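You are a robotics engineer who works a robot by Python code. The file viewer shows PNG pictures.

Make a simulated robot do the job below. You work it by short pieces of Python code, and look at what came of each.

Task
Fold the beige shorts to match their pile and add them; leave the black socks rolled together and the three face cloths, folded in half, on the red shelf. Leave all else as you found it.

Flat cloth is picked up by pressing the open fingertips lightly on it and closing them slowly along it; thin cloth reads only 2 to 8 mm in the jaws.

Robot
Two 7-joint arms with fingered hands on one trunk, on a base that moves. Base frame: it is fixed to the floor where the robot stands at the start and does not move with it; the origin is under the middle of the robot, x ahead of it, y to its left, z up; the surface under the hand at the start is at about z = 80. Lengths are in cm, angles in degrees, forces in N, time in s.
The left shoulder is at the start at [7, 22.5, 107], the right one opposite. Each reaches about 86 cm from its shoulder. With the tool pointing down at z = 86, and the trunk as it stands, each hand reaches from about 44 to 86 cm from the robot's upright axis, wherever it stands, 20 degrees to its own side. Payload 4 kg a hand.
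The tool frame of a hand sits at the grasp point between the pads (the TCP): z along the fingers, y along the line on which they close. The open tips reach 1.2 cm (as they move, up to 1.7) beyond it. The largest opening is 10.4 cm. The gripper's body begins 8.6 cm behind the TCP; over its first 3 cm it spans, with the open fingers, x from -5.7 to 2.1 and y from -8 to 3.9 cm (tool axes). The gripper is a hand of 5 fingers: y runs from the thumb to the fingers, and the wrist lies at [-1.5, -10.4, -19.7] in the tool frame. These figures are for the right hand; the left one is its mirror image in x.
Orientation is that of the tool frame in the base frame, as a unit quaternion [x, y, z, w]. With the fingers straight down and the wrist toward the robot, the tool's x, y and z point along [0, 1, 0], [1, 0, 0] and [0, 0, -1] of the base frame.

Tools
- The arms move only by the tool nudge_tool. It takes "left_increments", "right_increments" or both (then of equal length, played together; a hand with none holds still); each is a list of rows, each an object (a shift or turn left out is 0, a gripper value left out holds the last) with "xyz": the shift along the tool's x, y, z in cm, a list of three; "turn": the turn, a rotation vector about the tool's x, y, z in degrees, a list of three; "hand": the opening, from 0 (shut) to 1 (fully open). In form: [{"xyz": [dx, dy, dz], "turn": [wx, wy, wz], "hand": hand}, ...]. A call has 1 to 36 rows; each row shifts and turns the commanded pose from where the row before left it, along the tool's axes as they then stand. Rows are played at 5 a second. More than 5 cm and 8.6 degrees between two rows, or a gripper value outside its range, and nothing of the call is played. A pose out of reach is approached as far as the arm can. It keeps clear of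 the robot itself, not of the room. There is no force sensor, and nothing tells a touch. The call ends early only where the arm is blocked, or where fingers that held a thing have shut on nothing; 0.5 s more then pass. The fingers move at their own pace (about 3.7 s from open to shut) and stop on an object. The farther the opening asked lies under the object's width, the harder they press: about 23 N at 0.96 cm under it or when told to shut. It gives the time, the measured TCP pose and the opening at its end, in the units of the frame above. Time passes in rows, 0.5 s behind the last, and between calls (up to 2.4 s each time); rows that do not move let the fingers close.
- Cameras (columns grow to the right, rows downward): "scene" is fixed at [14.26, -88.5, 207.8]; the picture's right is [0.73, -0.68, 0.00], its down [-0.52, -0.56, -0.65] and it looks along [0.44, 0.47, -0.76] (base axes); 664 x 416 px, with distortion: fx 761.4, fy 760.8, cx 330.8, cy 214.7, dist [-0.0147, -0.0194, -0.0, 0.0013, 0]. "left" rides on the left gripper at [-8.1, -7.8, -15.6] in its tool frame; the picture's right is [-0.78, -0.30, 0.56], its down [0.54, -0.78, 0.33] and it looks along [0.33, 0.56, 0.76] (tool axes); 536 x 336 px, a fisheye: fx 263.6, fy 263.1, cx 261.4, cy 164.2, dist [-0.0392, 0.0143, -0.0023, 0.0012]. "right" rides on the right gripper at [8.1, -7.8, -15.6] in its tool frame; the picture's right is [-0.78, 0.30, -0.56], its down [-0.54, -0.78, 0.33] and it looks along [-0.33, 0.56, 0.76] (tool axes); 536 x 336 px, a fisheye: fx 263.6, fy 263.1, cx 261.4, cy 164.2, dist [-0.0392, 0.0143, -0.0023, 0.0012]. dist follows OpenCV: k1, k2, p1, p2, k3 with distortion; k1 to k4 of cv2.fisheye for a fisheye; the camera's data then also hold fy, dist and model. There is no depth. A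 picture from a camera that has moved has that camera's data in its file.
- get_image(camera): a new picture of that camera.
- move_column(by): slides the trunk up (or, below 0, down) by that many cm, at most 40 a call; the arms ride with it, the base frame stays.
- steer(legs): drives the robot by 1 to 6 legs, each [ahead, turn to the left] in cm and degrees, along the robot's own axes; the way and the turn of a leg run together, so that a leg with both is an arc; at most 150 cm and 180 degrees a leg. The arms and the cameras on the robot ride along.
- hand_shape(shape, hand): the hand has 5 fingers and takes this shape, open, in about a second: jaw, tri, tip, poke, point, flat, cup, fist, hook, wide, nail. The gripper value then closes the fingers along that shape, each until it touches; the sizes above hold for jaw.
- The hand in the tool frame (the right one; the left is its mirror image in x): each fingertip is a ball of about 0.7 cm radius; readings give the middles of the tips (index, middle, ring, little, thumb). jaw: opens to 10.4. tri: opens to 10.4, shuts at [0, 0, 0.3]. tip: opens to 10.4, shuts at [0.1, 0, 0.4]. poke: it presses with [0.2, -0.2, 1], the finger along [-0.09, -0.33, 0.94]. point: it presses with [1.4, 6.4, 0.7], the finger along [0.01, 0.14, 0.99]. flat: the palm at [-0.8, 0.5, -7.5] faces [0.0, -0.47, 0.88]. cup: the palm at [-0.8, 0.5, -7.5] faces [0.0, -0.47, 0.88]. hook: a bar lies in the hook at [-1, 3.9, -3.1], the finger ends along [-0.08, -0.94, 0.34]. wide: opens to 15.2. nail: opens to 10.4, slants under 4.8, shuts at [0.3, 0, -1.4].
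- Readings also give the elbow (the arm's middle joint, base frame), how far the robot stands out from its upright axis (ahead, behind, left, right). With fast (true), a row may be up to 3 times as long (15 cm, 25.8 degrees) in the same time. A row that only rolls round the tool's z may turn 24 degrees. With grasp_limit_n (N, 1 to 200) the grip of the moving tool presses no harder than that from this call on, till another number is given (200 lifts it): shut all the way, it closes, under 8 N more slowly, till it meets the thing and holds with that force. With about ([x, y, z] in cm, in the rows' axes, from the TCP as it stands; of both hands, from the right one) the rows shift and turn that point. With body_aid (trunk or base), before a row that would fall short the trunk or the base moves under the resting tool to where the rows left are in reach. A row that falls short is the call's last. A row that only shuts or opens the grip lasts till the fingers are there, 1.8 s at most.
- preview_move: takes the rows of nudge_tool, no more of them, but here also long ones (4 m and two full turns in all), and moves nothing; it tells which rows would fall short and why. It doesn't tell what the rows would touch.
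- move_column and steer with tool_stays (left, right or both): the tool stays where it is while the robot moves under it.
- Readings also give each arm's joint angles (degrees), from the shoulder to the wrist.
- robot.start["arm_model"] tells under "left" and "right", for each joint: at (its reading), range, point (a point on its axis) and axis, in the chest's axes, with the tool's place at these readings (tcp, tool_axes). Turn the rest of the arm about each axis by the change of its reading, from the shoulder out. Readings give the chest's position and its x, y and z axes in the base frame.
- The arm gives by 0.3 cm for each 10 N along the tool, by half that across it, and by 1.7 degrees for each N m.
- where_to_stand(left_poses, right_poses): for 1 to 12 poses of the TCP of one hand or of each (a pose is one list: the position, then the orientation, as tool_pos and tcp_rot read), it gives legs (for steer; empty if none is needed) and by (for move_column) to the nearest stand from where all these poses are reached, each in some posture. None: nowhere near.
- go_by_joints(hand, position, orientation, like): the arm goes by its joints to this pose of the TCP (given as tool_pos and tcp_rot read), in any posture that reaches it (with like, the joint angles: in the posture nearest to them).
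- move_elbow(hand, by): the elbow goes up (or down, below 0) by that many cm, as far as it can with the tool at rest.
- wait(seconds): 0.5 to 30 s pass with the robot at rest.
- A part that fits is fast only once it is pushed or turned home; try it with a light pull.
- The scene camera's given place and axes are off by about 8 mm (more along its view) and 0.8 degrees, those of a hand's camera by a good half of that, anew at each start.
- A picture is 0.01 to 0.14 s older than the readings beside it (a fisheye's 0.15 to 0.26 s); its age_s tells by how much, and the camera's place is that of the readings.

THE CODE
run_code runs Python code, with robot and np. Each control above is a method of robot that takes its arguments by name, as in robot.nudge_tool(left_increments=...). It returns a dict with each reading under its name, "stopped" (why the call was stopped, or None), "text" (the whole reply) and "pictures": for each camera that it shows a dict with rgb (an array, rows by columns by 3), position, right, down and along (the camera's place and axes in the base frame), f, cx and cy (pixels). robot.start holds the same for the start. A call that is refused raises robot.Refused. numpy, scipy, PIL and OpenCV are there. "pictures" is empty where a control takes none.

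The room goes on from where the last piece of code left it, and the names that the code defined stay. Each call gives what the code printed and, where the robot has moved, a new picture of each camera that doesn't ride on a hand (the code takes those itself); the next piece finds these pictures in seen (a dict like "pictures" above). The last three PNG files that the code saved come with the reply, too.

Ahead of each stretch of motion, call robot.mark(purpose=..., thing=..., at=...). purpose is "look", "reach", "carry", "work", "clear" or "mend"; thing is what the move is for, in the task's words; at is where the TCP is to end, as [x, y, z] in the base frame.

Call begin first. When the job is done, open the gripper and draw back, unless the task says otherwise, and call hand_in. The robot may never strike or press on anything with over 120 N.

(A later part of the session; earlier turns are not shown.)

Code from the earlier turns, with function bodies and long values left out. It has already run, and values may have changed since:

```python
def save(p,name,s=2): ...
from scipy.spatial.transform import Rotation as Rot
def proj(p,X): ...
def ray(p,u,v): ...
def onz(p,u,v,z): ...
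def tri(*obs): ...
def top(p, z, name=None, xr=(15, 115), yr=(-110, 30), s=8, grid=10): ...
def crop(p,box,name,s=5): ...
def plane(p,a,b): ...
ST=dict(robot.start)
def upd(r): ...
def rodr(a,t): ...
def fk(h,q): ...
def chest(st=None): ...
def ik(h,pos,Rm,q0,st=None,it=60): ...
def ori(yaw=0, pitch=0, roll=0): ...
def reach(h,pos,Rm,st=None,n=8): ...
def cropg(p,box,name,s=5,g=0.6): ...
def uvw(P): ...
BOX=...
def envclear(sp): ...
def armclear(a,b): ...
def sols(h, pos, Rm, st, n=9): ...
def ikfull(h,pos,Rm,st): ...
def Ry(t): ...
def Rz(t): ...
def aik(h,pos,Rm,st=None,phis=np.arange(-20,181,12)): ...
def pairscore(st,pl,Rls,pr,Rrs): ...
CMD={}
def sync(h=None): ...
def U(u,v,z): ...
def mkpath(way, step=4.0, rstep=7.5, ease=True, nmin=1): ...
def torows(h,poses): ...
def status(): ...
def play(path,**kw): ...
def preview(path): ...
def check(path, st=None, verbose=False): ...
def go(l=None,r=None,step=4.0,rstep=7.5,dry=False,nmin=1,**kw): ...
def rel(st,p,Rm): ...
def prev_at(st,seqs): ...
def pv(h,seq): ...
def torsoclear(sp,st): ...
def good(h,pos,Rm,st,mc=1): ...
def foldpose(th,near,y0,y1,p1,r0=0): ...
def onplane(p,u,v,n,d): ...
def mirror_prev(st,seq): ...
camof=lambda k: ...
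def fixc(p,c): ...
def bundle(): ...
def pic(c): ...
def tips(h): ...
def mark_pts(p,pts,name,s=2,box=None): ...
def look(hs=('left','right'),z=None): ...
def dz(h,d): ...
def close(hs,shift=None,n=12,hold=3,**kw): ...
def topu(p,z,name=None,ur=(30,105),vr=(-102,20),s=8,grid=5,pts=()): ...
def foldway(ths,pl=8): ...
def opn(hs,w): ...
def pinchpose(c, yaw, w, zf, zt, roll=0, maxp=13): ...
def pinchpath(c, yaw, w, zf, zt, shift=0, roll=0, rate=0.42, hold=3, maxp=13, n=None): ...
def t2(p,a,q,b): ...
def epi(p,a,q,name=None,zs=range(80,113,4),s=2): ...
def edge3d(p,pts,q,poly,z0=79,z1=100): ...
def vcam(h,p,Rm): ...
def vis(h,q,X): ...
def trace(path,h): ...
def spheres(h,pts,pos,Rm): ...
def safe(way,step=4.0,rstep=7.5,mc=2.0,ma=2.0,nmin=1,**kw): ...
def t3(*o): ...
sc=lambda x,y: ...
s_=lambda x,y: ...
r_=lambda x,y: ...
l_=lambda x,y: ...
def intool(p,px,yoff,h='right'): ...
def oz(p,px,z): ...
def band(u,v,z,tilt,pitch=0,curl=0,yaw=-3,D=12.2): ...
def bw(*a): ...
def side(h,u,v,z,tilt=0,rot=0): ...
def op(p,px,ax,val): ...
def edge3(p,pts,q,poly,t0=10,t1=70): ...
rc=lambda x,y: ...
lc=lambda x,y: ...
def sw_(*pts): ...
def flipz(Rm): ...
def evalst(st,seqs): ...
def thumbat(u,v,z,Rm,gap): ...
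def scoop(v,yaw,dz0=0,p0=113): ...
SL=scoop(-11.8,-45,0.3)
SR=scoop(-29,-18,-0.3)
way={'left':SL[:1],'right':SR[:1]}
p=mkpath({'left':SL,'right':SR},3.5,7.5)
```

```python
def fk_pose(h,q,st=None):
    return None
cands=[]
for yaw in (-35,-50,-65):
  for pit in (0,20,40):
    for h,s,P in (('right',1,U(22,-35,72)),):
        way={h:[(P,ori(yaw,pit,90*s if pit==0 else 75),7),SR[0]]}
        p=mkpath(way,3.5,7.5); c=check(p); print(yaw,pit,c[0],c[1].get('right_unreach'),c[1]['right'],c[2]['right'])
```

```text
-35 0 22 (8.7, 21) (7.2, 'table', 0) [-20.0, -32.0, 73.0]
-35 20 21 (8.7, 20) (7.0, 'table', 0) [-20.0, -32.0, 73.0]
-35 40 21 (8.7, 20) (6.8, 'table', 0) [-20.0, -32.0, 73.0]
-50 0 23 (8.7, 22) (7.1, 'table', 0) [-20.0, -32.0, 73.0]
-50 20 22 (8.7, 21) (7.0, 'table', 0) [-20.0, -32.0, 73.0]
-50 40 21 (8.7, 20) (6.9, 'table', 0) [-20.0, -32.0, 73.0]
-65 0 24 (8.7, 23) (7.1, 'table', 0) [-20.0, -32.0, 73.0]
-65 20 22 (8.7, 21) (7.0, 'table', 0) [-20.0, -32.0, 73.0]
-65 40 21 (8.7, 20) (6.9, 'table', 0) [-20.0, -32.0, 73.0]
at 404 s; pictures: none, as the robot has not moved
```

```python
def fkw(h,q,st=None):
    c,C=chest(st); x,Rr,pts,axs=fk(h,q); return C@x+c,C@Rr,pts@C.T+c
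def jsweep(h,q1,q0=None,n=20,st=None,v=False):
    q0=np.array(ST[h+'_joint angles']) if q0 is None else q0; o='left' if h=='right' else 'right'
    po,Ro,pto=fkw(o,np.array(ST[o+'_joint angles'])); so=spheres(o,pto,po,Ro); w={}; P=[]
    for f in np.linspace(0,1,n):
        q=q0+(q1-q0)*f; p,Rm,pts=fkw(h,q,st); s=spheres(h,pts,p,Rm); P.append(uvw(p))
        for k,d in {**envclear(s),'arm':armclear(s,so),'torso':torsoclear(s,st)}.items(): w[k]=min(w.get(k,99),round(float(d),1))
    return {k:d for k,d in w.items() if d<12},np.array(P).round()[::3].tolist()
stn=(-11.58,-22.29,-2.5,99.5)
for h,S in (('left',SL),('right',SR)):
    for o in aik(h,S[0][0],S[0][1],stn):
        print(h,o[0].round().tolist(),round(o[2]),round(torsoclear(o[1],stn),1),o[1][4,:3].round().tolist())
```

```text
left [-18.0, -15.0, 27.0, 95.0, 147.0, -96.0, -114.0] 8 1.6 [-12.0, -7.0, 68.0]
left [-21.0, -7.0, 18.0, 95.0, 154.0, -91.0, -122.0] 10 3.2 [-14.0, -3.0, 68.0]
left [-23.0, 2.0, 10.0, 95.0, 162.0, -88.0, -131.0] 2 5.4 [-15.0, 2.0, 68.0]
left [-24.0, 10.0, 1.0, 95.0, -10.0, 86.0, 40.0] 29 8.0 [-15.0, 6.0, 69.0]
left [-23.0, 19.0, -7.0, 95.0, -1.0, 85.0, 31.0] 30 10.9 [-14.0, 11.0, 70.0]
left [-21.0, 27.0, -16.0, 95.0, 7.0, 86.0, 22.0] 29 13.7 [-12.0, 15.0, 71.0]
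left [-18.0, 35.0, -27.0, 95.0, 16.0, 87.0, 13.0] 28 16.3 [-10.0, 18.0, 73.0]
left [-12.0, 42.0, -39.0, 95.0, 24.0, 90.0, 5.0] 25 18.5 [-6.0, 21.0, 74.0]
left [-3.0, 48.0, -53.0, 95.0, 31.0, 95.0, -3.0] 20 19.5 [-3.0, 23.0, 76.0]
left [9.0, 52.0, -71.0, 95.0, -142.0, -100.0, 169.0] 3 19.5 [1.0, 25.0, 78.0]
left [23.0, 54.0, -91.0, 95.0, -136.0, -106.0, 162.0] 9 19.5 [6.0, 25.0, 80.0]
left [37.0, 52.0, -110.0, 95.0, -130.0, -113.0, 155.0] 2 19.5 [10.0, 24.0, 82.0]
right [-25.0, -10.0, -27.0, 87.0, -0.0, 89.0, -41.0] 13 0.7 [-18.0, -38.0, 70.0]
right [-21.0, -3.0, -35.0, 87.0, 8.0, 89.0, -49.0] 20 3.3 [-16.0, -42.0, 68.0]
right [-16.0, 3.0, -44.0, 87.0, 17.0, 91.0, -57.0] 24 5.5 [-13.0, -45.0, 67.0]
right [-10.0, 8.0, -54.0, 87.0, -155.0, -94.0, 115.0] 9 7.3 [-10.0, -48.0, 67.0]
right [-3.0, 13.0, -64.0, 87.0, -147.0, -98.0, 107.0] 17 8.7 [-7.0, -50.0, 67.0]
right [5.0, 15.0, -75.0, 87.0, -140.0, -103.0, 100.0] 12 9.5 [-3.0, -52.0, 67.0]
right [13.0, 17.0, -86.0, 87.0, -134.0, -109.0, 94.0] 6 9.7 [1.0, -53.0, 68.0]
at 404 s; pictures: none, as the robot has not moved
```

```python
qL=np.array([-21,27,-16,95,7,86,22.]); qR=np.array([-16,3,-44,87,17,91,-57.])
print(jsweep('left',qL)); print(jsweep('right',qR))
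```

```text
({'table': 4.6}, [[24.0, -2.0, 73.0], [30.0, 1.0, 65.0], [34.0, 6.0, 61.0], [36.0, 10.0, 62.0], [36.0, 10.0, 66.0], [33.0, 5.0, 71.0], [26.0, -2.0, 75.0]])
({'table': 6.6, 'torso': 5.5}, [[24.0, -40.0, 74.0], [29.0, -41.0, 64.0], [32.0, -42.0, 57.0], [34.0, -42.0, 55.0], [34.0, -40.0, 58.0], [32.0, -35.0, 64.0], [26.0, -29.0, 72.0]])
at 404 s; pictures: none, as the robot has not moved
```

```python
def wristpath(h,q1,P1,via=None,n=40,q0=None,P0=None,st=None):
    q0=np.array(ST[h+'_joint angles'],float) if q0 is None else q0; P0=CMD[h][0] if P0 is None else P0
    c,C=chest(st); out=[]; Q=[]
    via=(P0+P1)/2 if via is None else via
    for f in np.linspace(0,1,n+1)[1:]:
        q=q0+(q1-q0)*f; P=(1-f)*(1-2*f)*P0+4*f*(1-f)*via+f*(2*f-1)*P1
        for k in range(40):
            x,Rr,pts,axs=fk(h,q); e=C.T@(P-c)-x
            if np.linalg.norm(e)<0.02: break
            J=np.cross(axs,x-pts).T[:,:4]; q[:4]+=np.degrees(J.T@np.linalg.solve(J@J.T+1*np.eye(3),e*min(1,5/np.linalg.norm(e))))
        out.append((P,C@Rr)); Q.append(q.copy())
    return out,np.array(Q)
def bestq(h,P,Rm,like,st=None):
    q,e,pts=ik(h,P,Rm,like,st,it=200); return q,e
qL,eL=bestq('left',SL[0][0],SL[0][1],qL); qR,eR=bestq('right',SR[0][0],SR[0][1],qR); print(eL,eR)
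wl,QL=wristpath('left',qL,SL[0][0],U(23,0,72),12); wr,QR=wristpath('right',qR,SR[0][0],U(23,-37,70),12)
print(QL[::3].round(),QR[::3].round())
way={'left':[(p,R_m,None) for p,R_m in wl[:-1]]+[SL[0]],'right':[(p,R_m,None) for p,R_m in wr[:-1]]+[SR[0]]}
p=mkpath(way,3.5,8); print(check(p)); print(trace(p,'left'),trace(p,'right')); print(preview(p)[:300])
```

```text
0.0026751158292289087 0.001815023001126302
[[-42.  37.  18. 125. 120. -38.  -4.]
 [-56.  33.  14. 138.  89.  -5.   3.]
 [-54.  28.  -5. 133.  59.  29.  10.]
 [-38.  28. -16. 112.  28.  63.  18.]] [[-42.  35.  10. 128. 120. -31. -12.]
 [-51.  30.  -2. 138.  92.   2. -24.]
 [-47.  20. -26. 131.  64.  36. -37.]
 [-31.  10. -42. 108.  35.  69. -49.]]
(20, {'left': (6.8, 'table', 0), 'right': (6.7, 'table', 0), 'arms': (7.8, 18)}, {'left': [-12.0, -6.0, 68.0], 'right': [-16.0, -42.0, 68.0]})
([[-17.0, 20.0, 77.0], [-21.0, 21.0, 81.0], [-25.0, 18.0, 82.0], [-27.0, -6.0, 77.0], [-24.0, -11.0, 76.0], [-19.0, -10.0, 72.0], [-13.0, -7.0, 69.0], [-12.0, -6.0, 68.0]], array([ -19.,  -12.,   24.,   95.,  149.,  -95., -117.])) ([[-21.0, -64.0, 77.0], [-25.0, -63.0, 79.0], [-28.0, -58.0, 79.0], [-29.0, -54.0, 78.0], [-27.0, -48.0, 74.0], [-23.0, -45.0, 71.0], [-17.0, -42.0, 69.0], [-16.0, -42.0, 68.0]], array([-21.,  -3., -35.,  87.,   9.,  90., -50.]))
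left hand would fall short: row 11 (row 11: the arm would meet the robot's body; short by 0.3 cm and 7.0 degrees; another posture of the arm reaches the last pose; with body_aid the robot looks for a place from which the rows are in reach)
left fingertips at the last pose, as now bent (base frame):
at 404 s; pictures: scene
```

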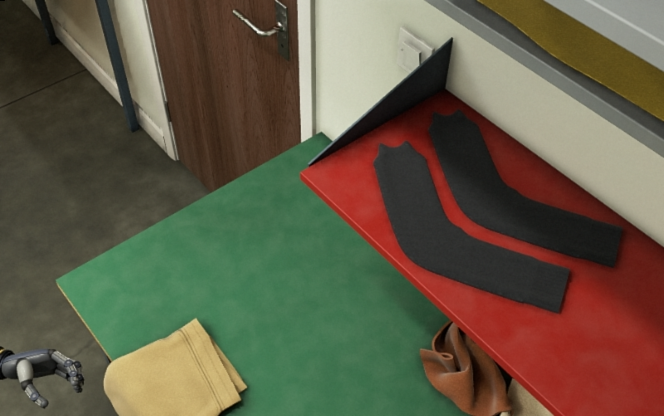

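```python
BOX['trolley']=([-90,-101,0],[-29,-50,100]); BOX['leg']=([36,10.5,0],[41,15.5,78]); BOX['loop']=([29,-35,72],[34,-8,81])
for vL,vR in (((26,0,59),(27,-39,57)),((27,-1,55),(28,-39,53))):
    wl,QL=wristpath('left',qL,SL[0][0],U(*vL),12); wr,QR=wristpath('right',qR,SR[0][0],U(*vR),12)
    way={'left':[(p,R_m,None) for p,R_m in wl[:-1]]+[SL[0]],'right':[(p,R_m,None) for p,R_m in wr[:-1]]+[SR[0]]}
    p=mkpath(way,3.5,8); print(check(p)); print(trace(p,'left'),trace(p,'right')); print(preview(p)[:200])
```

```text
(22, {'left': (7.3, 'table', 0), 'right': (2.1, 'trolley', 8), 'arms': (7.8, 21)}, {'left': [-12.0, -7.0, 68.0], 'right': [-15.0, -43.0, 68.0]})
([[-17.0, 19.0, 76.0], [-19.0, 20.0, 78.0], [-20.0, 19.0, 78.0], [-24.0, -1.0, 73.0], [-20.0, -11.0, 73.0], [-18.0, -11.0, 72.0], [-15.0, -9.0, 70.0], [-12.0, -7.0, 68.0], [-12.0, -7.0, 68.0]], array([ -18.,  -14.,   27.,   95.,  147.,  -96., -115.])) ([[-21.0, -63.0, 77.0], [-23.0, -62.0, 77.0], [-24.0, -58.0, 75.0], [-24.0, -54.0, 73.0], [-23.0, -50.0, 72.0], [-21.0, -48.0, 71.0], [-18.0, -45.0, 69.0], [-15.0, -43.0, 68.0], [-15.0, -43.0, 68.0]], array([-20.,  -1., -38.,  87.,  11.,  90., -52.]))
every row is in reach
left fingertips at the last pose, as now bent (base frame): [[22.0, -5.3, 77.6], [23.2, -4.1, 77.6], [24.2, -2.7, 77.6], [24.3, -0.7, 77.3], [24.2, -6.6, 71.6]]
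right fingertips 
(23, {'left': (7.4, 'table', 0), 'right': (3.7, 'trolley', 6), 'arms': (7.8, 22)}, {'left': [-12.0, -7.0, 68.0], 'right': [-15.0, -43.0, 68.0]})
([[-17.0, 19.0, 76.0], [-18.0, 19.0, 77.0], [-19.0, 18.0, 76.0], [-22.0, 1.0, 72.0], [-19.0, -11.0, 72.0], [-18.0, -11.0, 72.0], [-16.0, -9.0, 70.0], [-13.0, -8.0, 69.0], [-12.0, -7.0, 68.0]], array([ -18.,  -14.,   27.,   95.,  147.,  -96., -115.])) ([[-21.0, -63.0, 77.0], [-22.0, -61.0, 76.0], [-22.0, -57.0, 74.0], [-22.0, -54.0, 72.0], [-21.0, -51.0, 71.0], [-20.0, -48.0, 70.0], [-18.0, -46.0, 69.0], [-15.0, -44.0, 68.0], [-15.0, -43.0, 68.0]], array([-19.,  -0., -39.,  87.,  12.,  90., -53.]))
left hand would fall short: row 12 (row 12: the arm would meet the robot's body; short by 0.5 cm and 6.0 degrees; another posture of the arm reaches the last pose; with body_aid the robot looks for a
at 404 s; pictures: scene
```

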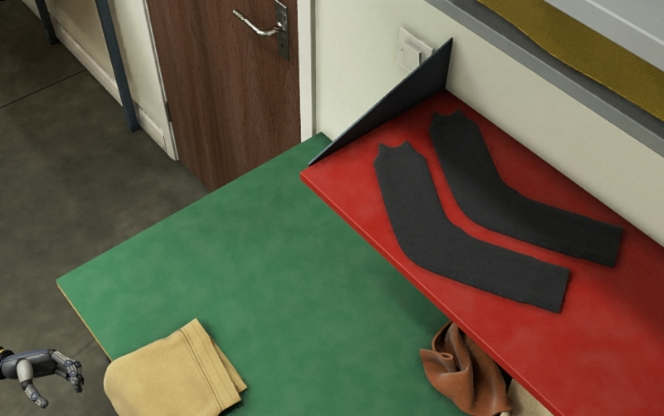

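```python
wl,QL=wristpath('left',qL,SL[0][0],U(26,-1,57),12); wr,QR=wristpath('right',qR,SR[0][0],U(27,-39,54),12)
for h,w,Q,S in (('left',wl,QL,SL),('right',wr,QR,SR)):
    k=6; print(h,Q[k].round(),uvw(w[k][0]).round(),jsweep(h,Q[k]))
    q=Q[k]; tr=[]
    for P,Rm in w[k+1:]:
        q,e,pts=ik(h,P,Rm,q); s=spheres(h,pts,P,Rm); c=envclear(s); kk=min(c,key=c.get); tr.append((q.round().tolist(),kk,c[kk]))
    print(tr)
```

```text
left [-39.  27. -15. 109.  59.  29.  10.] [26. -1. 58.] ({'table': 6.8, 'leg': 7.3, 'loop': 9.1}, [[24.0, -2.0, 73.0], [26.0, -2.0, 67.0], [27.0, -1.0, 62.0], [28.0, -1.0, 59.0], [28.0, 0.0, 56.0], [27.0, 0.0, 56.0], [26.0, -1.0, 57.0]])
[([-37.0, 27.0, -19.0, 106.0, 50.0, 41.0, 12.0], 'leg', 12.6), ([-34.0, 28.0, -22.0, 102.0, 41.0, 53.0, 13.0], 'loop', 12.6), ([-31.0, 30.0, -24.0, 98.0, 33.0, 65.0, 14.0], 'loop', 11.2), ([-26.0, 32.0, -25.0, 96.0, 24.0, 76.0, 15.0], 'loop', 10.2), ([-18.0, 34.0, -25.0, 95.0, 15.0, 87.0, 15.0], 'loop', 9.3)]
right [-34.  17. -25. 106.  64.  36. -37.] [ 27. -38.  55.] ({'table': 6.6, 'trolley': 3.7, 'loop': 8.3, 'torso': 9.1}, [[24.0, -40.0, 74.0], [26.0, -40.0, 67.0], [27.0, -40.0, 62.0], [28.0, -40.0, 57.0], [28.0, -40.0, 55.0], [28.0, -39.0, 54.0], [27.0, -38.0, 54.0]])
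[([-33.0, 14.0, -29.0, 102.0, 53.0, 46.0, -40.0], 'trolley', 4.0), ([-31.0, 11.0, -32.0, 98.0, 43.0, 57.0, -44.0], 'trolley', 4.6), ([-28.0, 8.0, -36.0, 94.0, 33.0, 68.0, -48.0], 'trolley', 5.7), ([-24.0, 5.0, -38.0, 90.0, 23.0, 79.0, -51.0], 'trolley', 7.9), ([-18.0, 1.0, -41.0, 87.0, 13.0, 90.0, -54.0], 'loop', 8.8)]
at 404 s; pictures: none, as the robot has not moved
```

```python
k=6; ok=True
for h,w,Q in (('left',wl,QL),('right',wr,QR)):
    r=upd(robot.go_by_joints(hand=h,position=w[k][0].tolist(),orientation=Rot.from_matrix(w[k][1]).as_quat().tolist(),like=Q[k].tolist())); print(r['stopped']); sync(h)
    if r['stopped']: ok=False; break
status()
if ok:
    way={'left':[(p,R_m,None) for p,R_m in wl[k+1:-1]]+[SL[0]],'right':[(p,R_m,None) for p,R_m in wr[k+1:-1]]+[SR[0]]}
    ok=safe(way,3.5,7.5)
V=look(('left','right'))
```

```text
None
None
left [25.79 -2.63 57.57] err [ 0.02  0.02 -0.02] 0.4 w 4.84 elbow [-19.9, 15.4, 75.3] q [-39.0, 28.0, -16.0, 110.0, 60.0, 30.0, 9.0]
right [ 24.79 -39.11  54.59] err [0. 0. 0.] 0.0 w 4.91 elbow [-22.3, -52.7, 72.1] q [-34.0, 16.0, -24.0, 106.0, 61.0, 35.0, -36.0]
base [-11.58, -22.29, -2.5] chest [-11.48, -22.43, 99.47] t 408.3
(12, {'left': (9.3, 'loop', 11), 'right': (3.4, 'trolley', 0), 'arms': (7.8, 11)}, {'left': [-10.0, 18.0, 73.0], 'right': [-15.0, -44.0, 68.0]})
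left [22.99 -5.5  74.47] err [-0.05  0.01 -0.06] 0.3 w 9.32 elbow [-9.9, 17.9, 72.5] q [-18.0, 34.0, -25.0, 95.0, 15.0, 87.0, 14.0]
right [ 21.31 -27.7   73.97] err [-0.04  0.01  0.04] 0.2 w 8.93 elbow [-14.7, -43.6, 67.7] q [-19.0, 0.0, -40.0, 87.0, 12.0, 90.0, -54.0]
base [-11.58, -22.29, -2.5] chest [-11.49, -22.41, 99.43] t 411.1
at 411 s; pictures: scene, a.png, b.png
```

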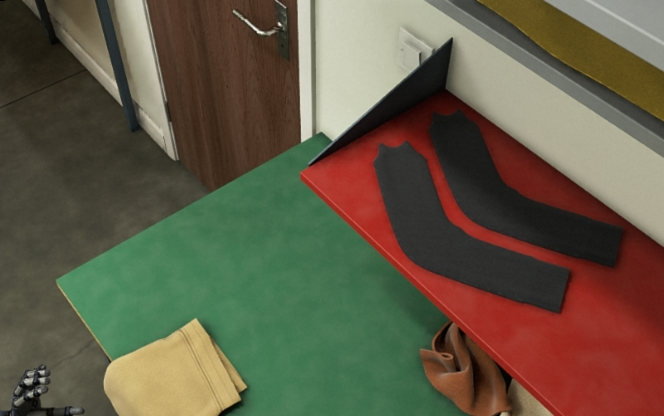

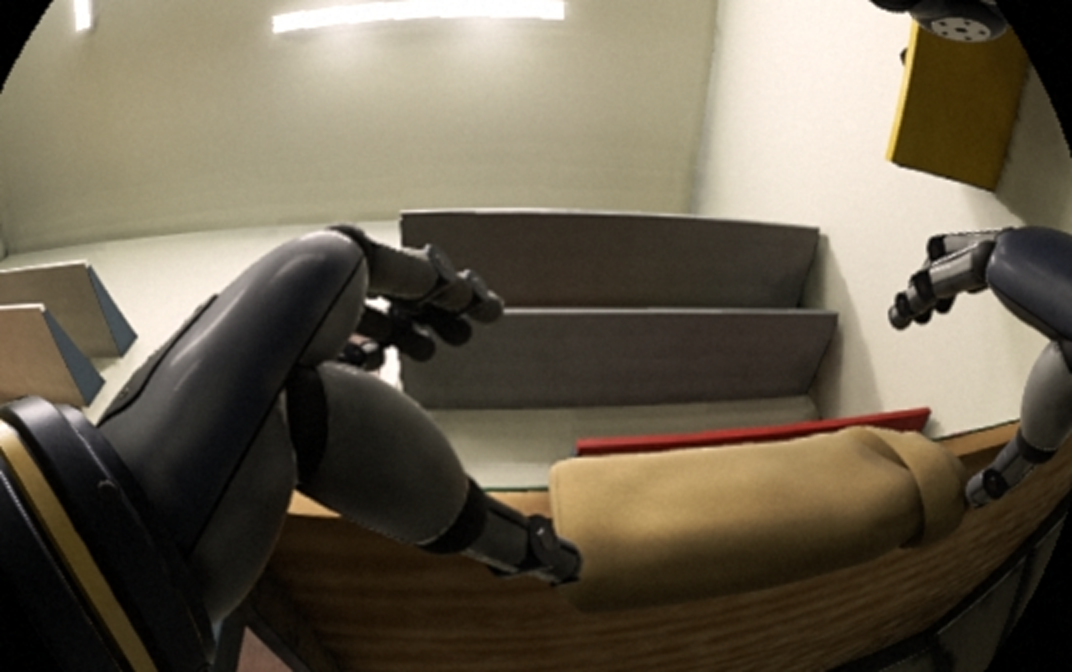

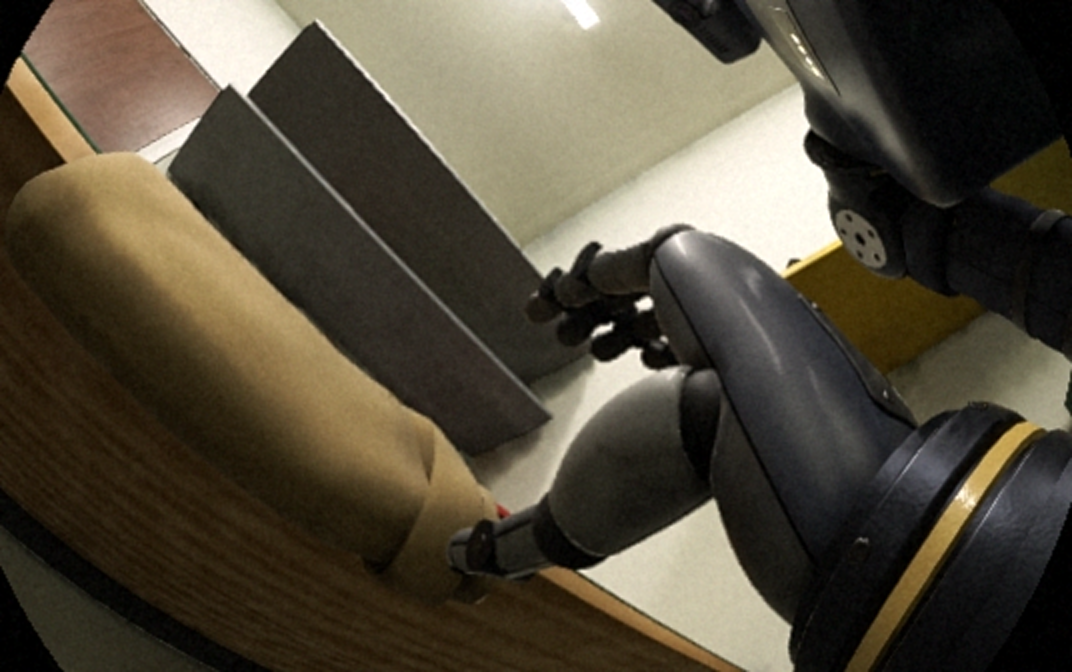

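```python
L_,R_=V['left'],V['right']
cropg(L_,(400,190,510,300),'a.png',8,0.55); cropg(R_,(160,185,280,320),'b.png',7,0.55)
print('cuff bottom',t2(L_,(903,547),R_,(366,567)),'cuff top',t2(L_,(868,428),R_,(432,425)),'left top',t2(L_,(556,463),R_,(130,153)),'left bot',t2(L_,(580,608),R_,(8,245)))
edge3(L_,[(895,450),(918,480),(925,510),(918,535)],R_,[(432,425),(433,470),(420,510),(400,550),(380,568)],15,45)
edge3(L_,[(935,440),(962,465),(968,500),(945,538)],R_,[(470,465),(497,510),(495,570),(485,600),(450,602),(400,585)],15,50)
for px in [(600,610),(700,602),(800,580),(900,548)]: print(px,[op(L_,px,0,u) for u in (31.5,33)])
for px in [(10,250),(150,420),(270,510),(365,568)]: print(px,[op(R_,px,0,u) for u in (31.5,33)])
```

```text
cuff bottom (array([ 33.7, -29. ,  71.7]), 0.17) cuff top (array([ 30.8, -28.7,  79.7]), 0.19) left top (array([31.8, -7.3, 79.7]), 0.03) left bot (array([32.1, -7.6, 71.1]), 0.16)
[895 450] [ 30.7 -29.6  77.2] 0.3
[918 480] [ 29.5 -28.4  73.7] 0.3
[925 510] [ 30.3 -28.5  71.9] 0.4
[918 535] [ 32.  -28.7  71.2] 0.7
[935 440] [ 32.2 -36.5  78.6] 0.4
[962 465] [ 30.  -34.2  74.2] 0.2
[968 500] [ 32.  -35.5  72.5] 0.2
[945 538] [ 29.8 -28.3  69.5] 7.0
(600, 610) [array([31.5, -8.3, 70.5]), array([33. , -8.7, 71.1])]
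(700, 602) [array([ 31.5, -13. ,  70.2]), array([ 33. , -13.7,  70.9])]
(800, 580) [array([ 31.5, -18.7,  70.3]), array([ 33. , -19.7,  71. ])]
(900, 548) [array([ 31.5, -26.2,  70.5]), array([ 33. , -27.8,  71.2])]
(10, 250) [array([31.5, -8.1, 70.9]), array([33. , -7.5, 71.7])]
(150, 420) [array([ 31.5, -16.8,  70.2]), array([ 33. , -16.8,  71. ])]
(270, 510) [array([ 31.5, -22.6,  70.4]), array([ 33. , -23.2,  71.2])]
(365, 568) [array([ 31.5, -27.7,  70.6]), array([ 33. , -28.6,  71.4])]
at 411 s; pictures: a.png, b.png
```

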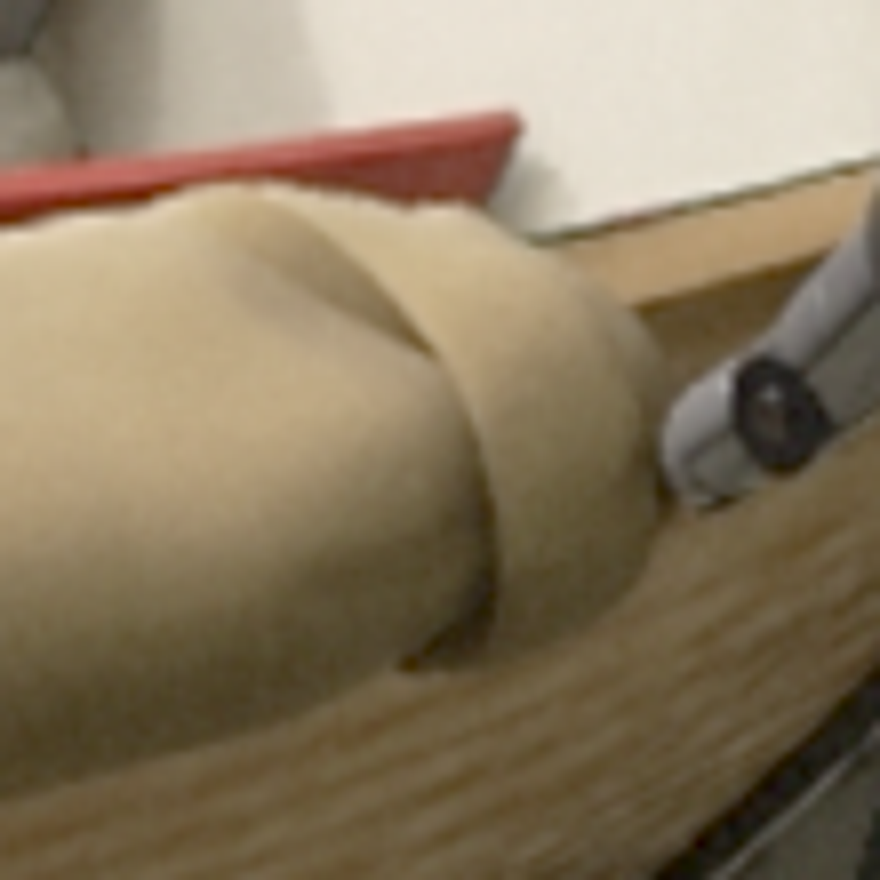

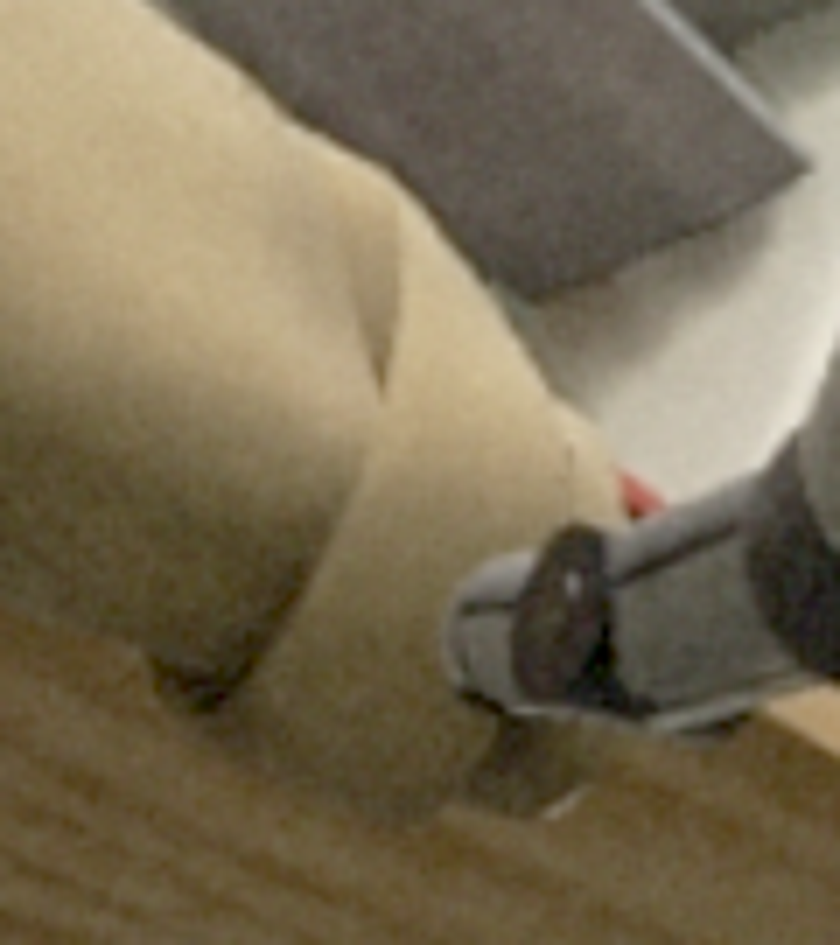

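```python
BOX.pop('loop')
def scoop2(v,yaw):
    f=lambda u,z,p,g,dv=0: thumbat(u,v+dv,z,ori(yaw,p,0),g)
    return [f(29,68.8,121,9.5,1.5 if yaw<-30 else 0),f(33.2,69.1,121,9.5),f(33.6,71.6,120,8.5),f(31.2,74.2,114,6.8),f(28.3,77.4,104,5)]
SL=scoop2(-11.2,-45); SR=scoop2(-26.3,-18)
p=mkpath({'left':SL,'right':SR},1.8,6); print(check(p))
```

```text
(12, {'left': (3.4, 'table', 7), 'right': (6.6, 'table', 7), 'arms': (2.0, 6)}, {'left': [-9.0, 18.0, 72.0], 'right': [-16.0, -42.0, 68.0]})
at 411 s; pictures: none, as the robot has not moved
```

```python
status()
P=look(['left','right'],80) if False else None
```

```text
left [22.99 -5.5  74.47] err [-0.05  0.01 -0.06] 0.3 w 9.32 elbow [-9.9, 17.9, 72.5] q [-18.0, 34.0, -25.0, 95.0, 15.0, 87.0, 14.0]
right [ 21.31 -27.7   73.97] err [-0.04  0.01  0.04] 0.2 w 8.93 elbow [-14.7, -43.6, 67.7] q [-19.0, 0.0, -40.0, 87.0, 12.0, 90.0, -54.0]
base [-11.58, -22.29, -2.5] chest [-11.49, -22.41, 99.43] t 411.1
at 411 s; pictures: none, as the robot has not moved
```

```python
P=look(('left','right','scene'))
for vR,yR in [(-26.3,-18),(-27.5,-18),(-27.5,-12),(-28,-15)]:
    SL=scoop2(-11.2,-45); SR=scoop2(vR,yR)
    p=mkpath({'left':SL,'right':SR},1.8,6); print(vR,yR,check(p))
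```

```text
-26.3 -18 (12, {'left': (3.4, 'table', 7), 'right': (6.6, 'table', 7), 'arms': (2.0, 6)}, {'left': [-9.0, 18.0, 72.0], 'right': [-16.0, -42.0, 68.0]})
-27.5 -18 (12, {'left': (3.4, 'table', 7), 'right': (6.6, 'table', 7), 'arms': (3.0, 6)}, {'left': [-9.0, 18.0, 72.0], 'right': [-16.0, -43.0, 68.0]})
-27.5 -12 (12, {'left': (3.4, 'table', 7), 'right': (6.6, 'table', 7), 'arms': (3.3, 6)}, {'left': [-9.0, 18.0, 72.0], 'right': [-16.0, -45.0, 68.0]})
-28 -15 (12, {'left': (3.4, 'table', 7), 'right': (6.6, 'table', 7), 'arms': (3.5, 6)}, {'left': [-9.0, 18.0, 72.0], 'right': [-16.0, -44.0, 68.0]})
at 411 s; pictures: a.png, b.png, c.png
```

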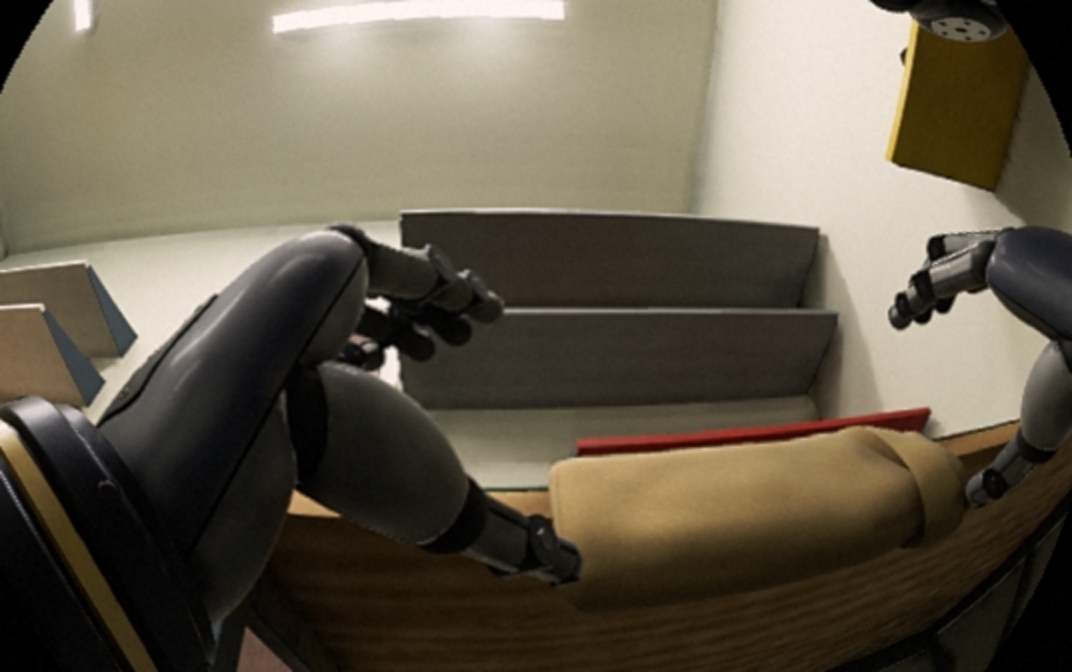

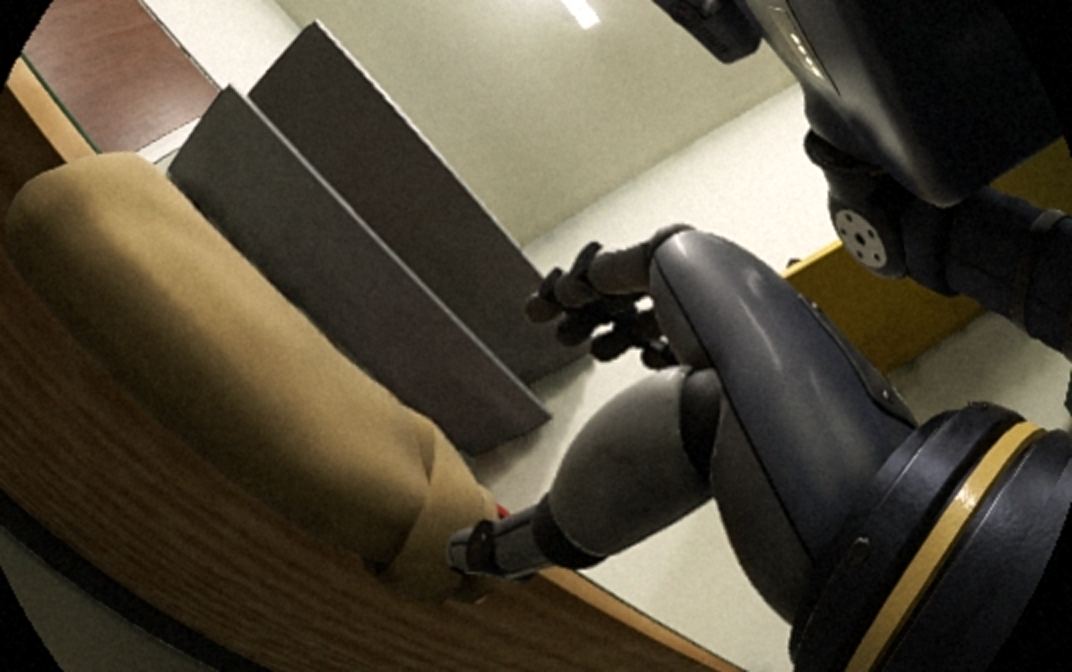

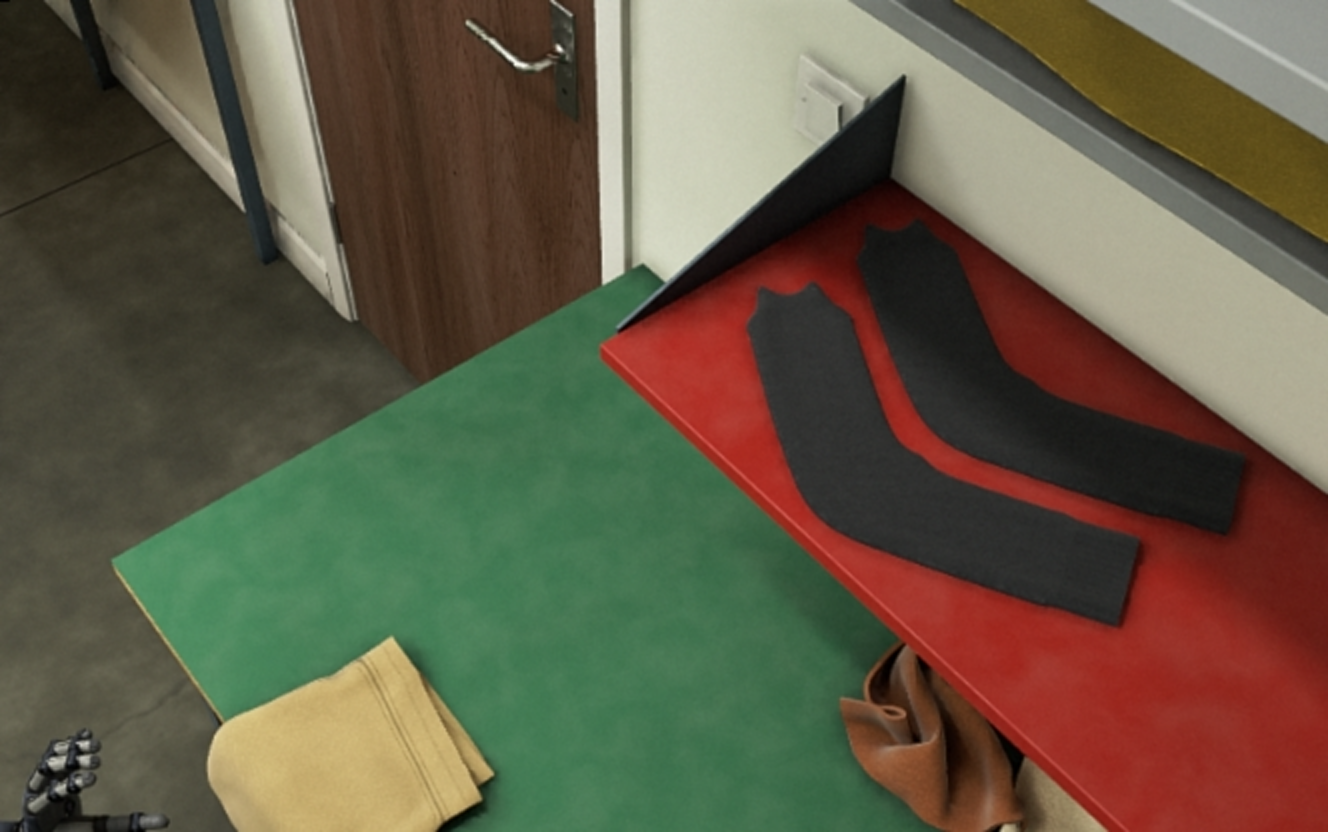

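```python
SL=scoop2(-11.2,-45); SR=scoop2(-26.5,-13)
robot.mark(purpose='reach',thing='beige shorts',at=[float(x) for x in SR[-1][0]])
ok=safe({'left':SL,'right':SR},1.8,6,mc=2,ma=2)
P=look(('left','right','scene'))
```

```text
(12, {'left': (3.4, 'table', 7), 'right': (6.6, 'table', 7), 'arms': (2.4, 6)}, {'left': [-9.0, 18.0, 72.0], 'right': [-16.0, -44.0, 68.0]})
left [ 26.88 -12.02  80.42] err [-0.06 -0.06 -0.07] 0.2 w 5.11 elbow [-8.9, 17.8, 72.3] q [-16.0, 34.0, -26.0, 112.0, 14.0, 61.0, 11.0]
right [ 25.89 -27.78  80.43] err [ 0.04 -0.04 -0.06] 0.3 w 5.34 elbow [-14.6, -45.2, 67.7] q [-19.0, 3.0, -42.0, 106.0, 22.0, 67.0, -59.0]
base [-11.57, -22.29, -2.5] chest [-11.47, -22.42, 99.48] t 414.0
at 415 s; pictures: scene, a.png, b.png, c.png
```

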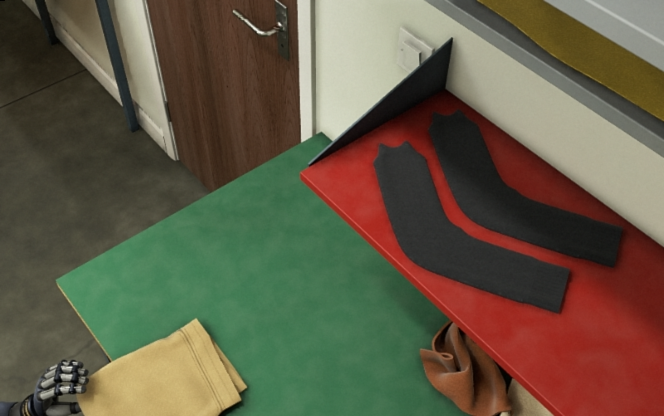

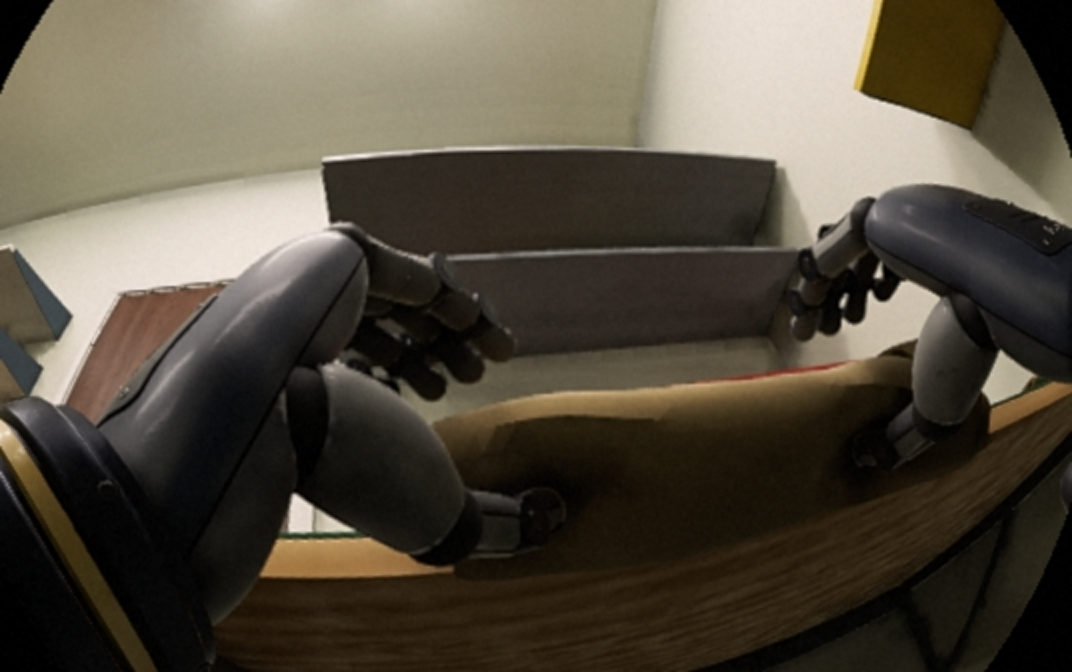

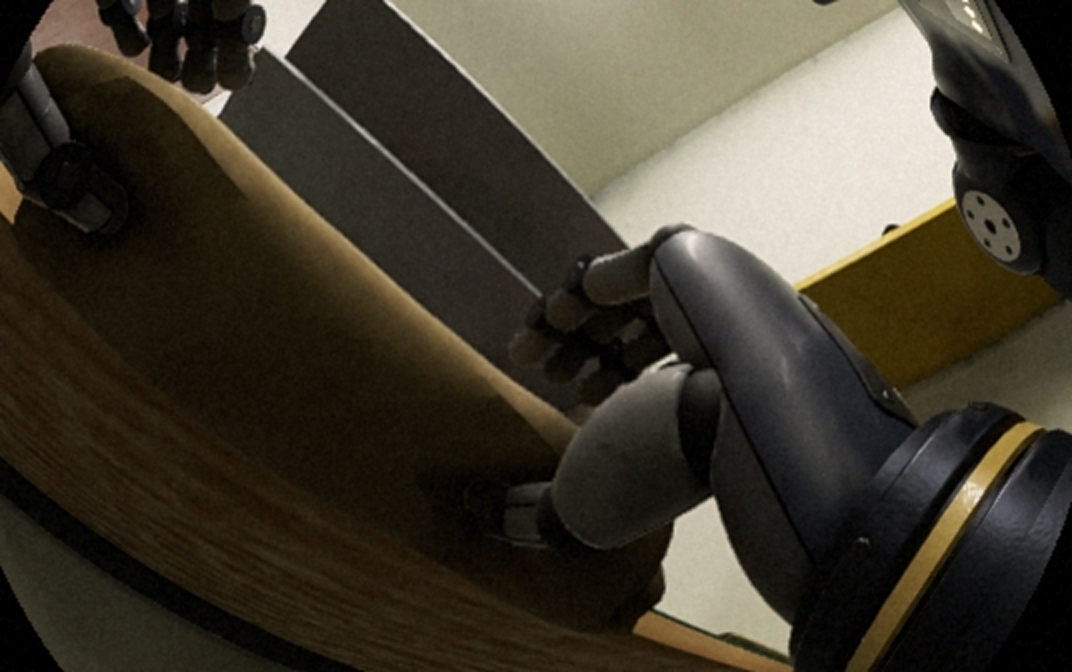

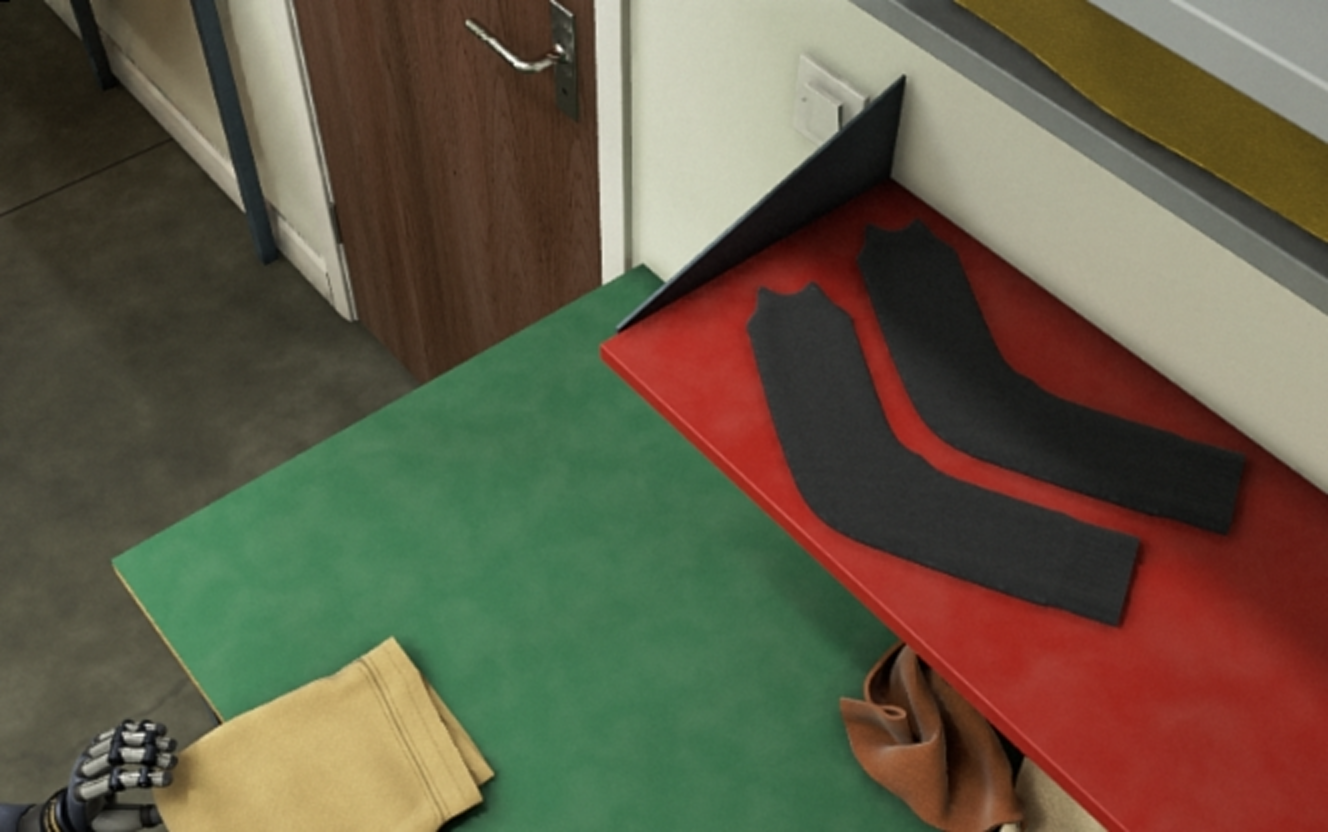

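```python
cropg(P['left'],(380,100,536,260),'a.png',6,0.6)
cropg(P['right'],(200,120,400,336),'b.png',5,0.6)
cropg(P['scene'],(0,300,260,416),'c.png',5,0.9)
for h in ('left','right'): print(h,[uvw(t).round(1).tolist() for t in tips(h)])
```

```text
left [[26.8, -10.8, 83.6], [27.9, -9.5, 83.6], [28.8, -8.0, 83.4], [28.8, -6.1, 83.3], [28.2, -11.5, 77.3]]
right [[27.0, -25.6, 83.7], [26.8, -27.3, 83.7], [26.2, -28.9, 83.6], [24.5, -30.1, 83.6], [28.5, -26.4, 77.1]]
at 415 s; pictures: a.png, b.png, c.png
```

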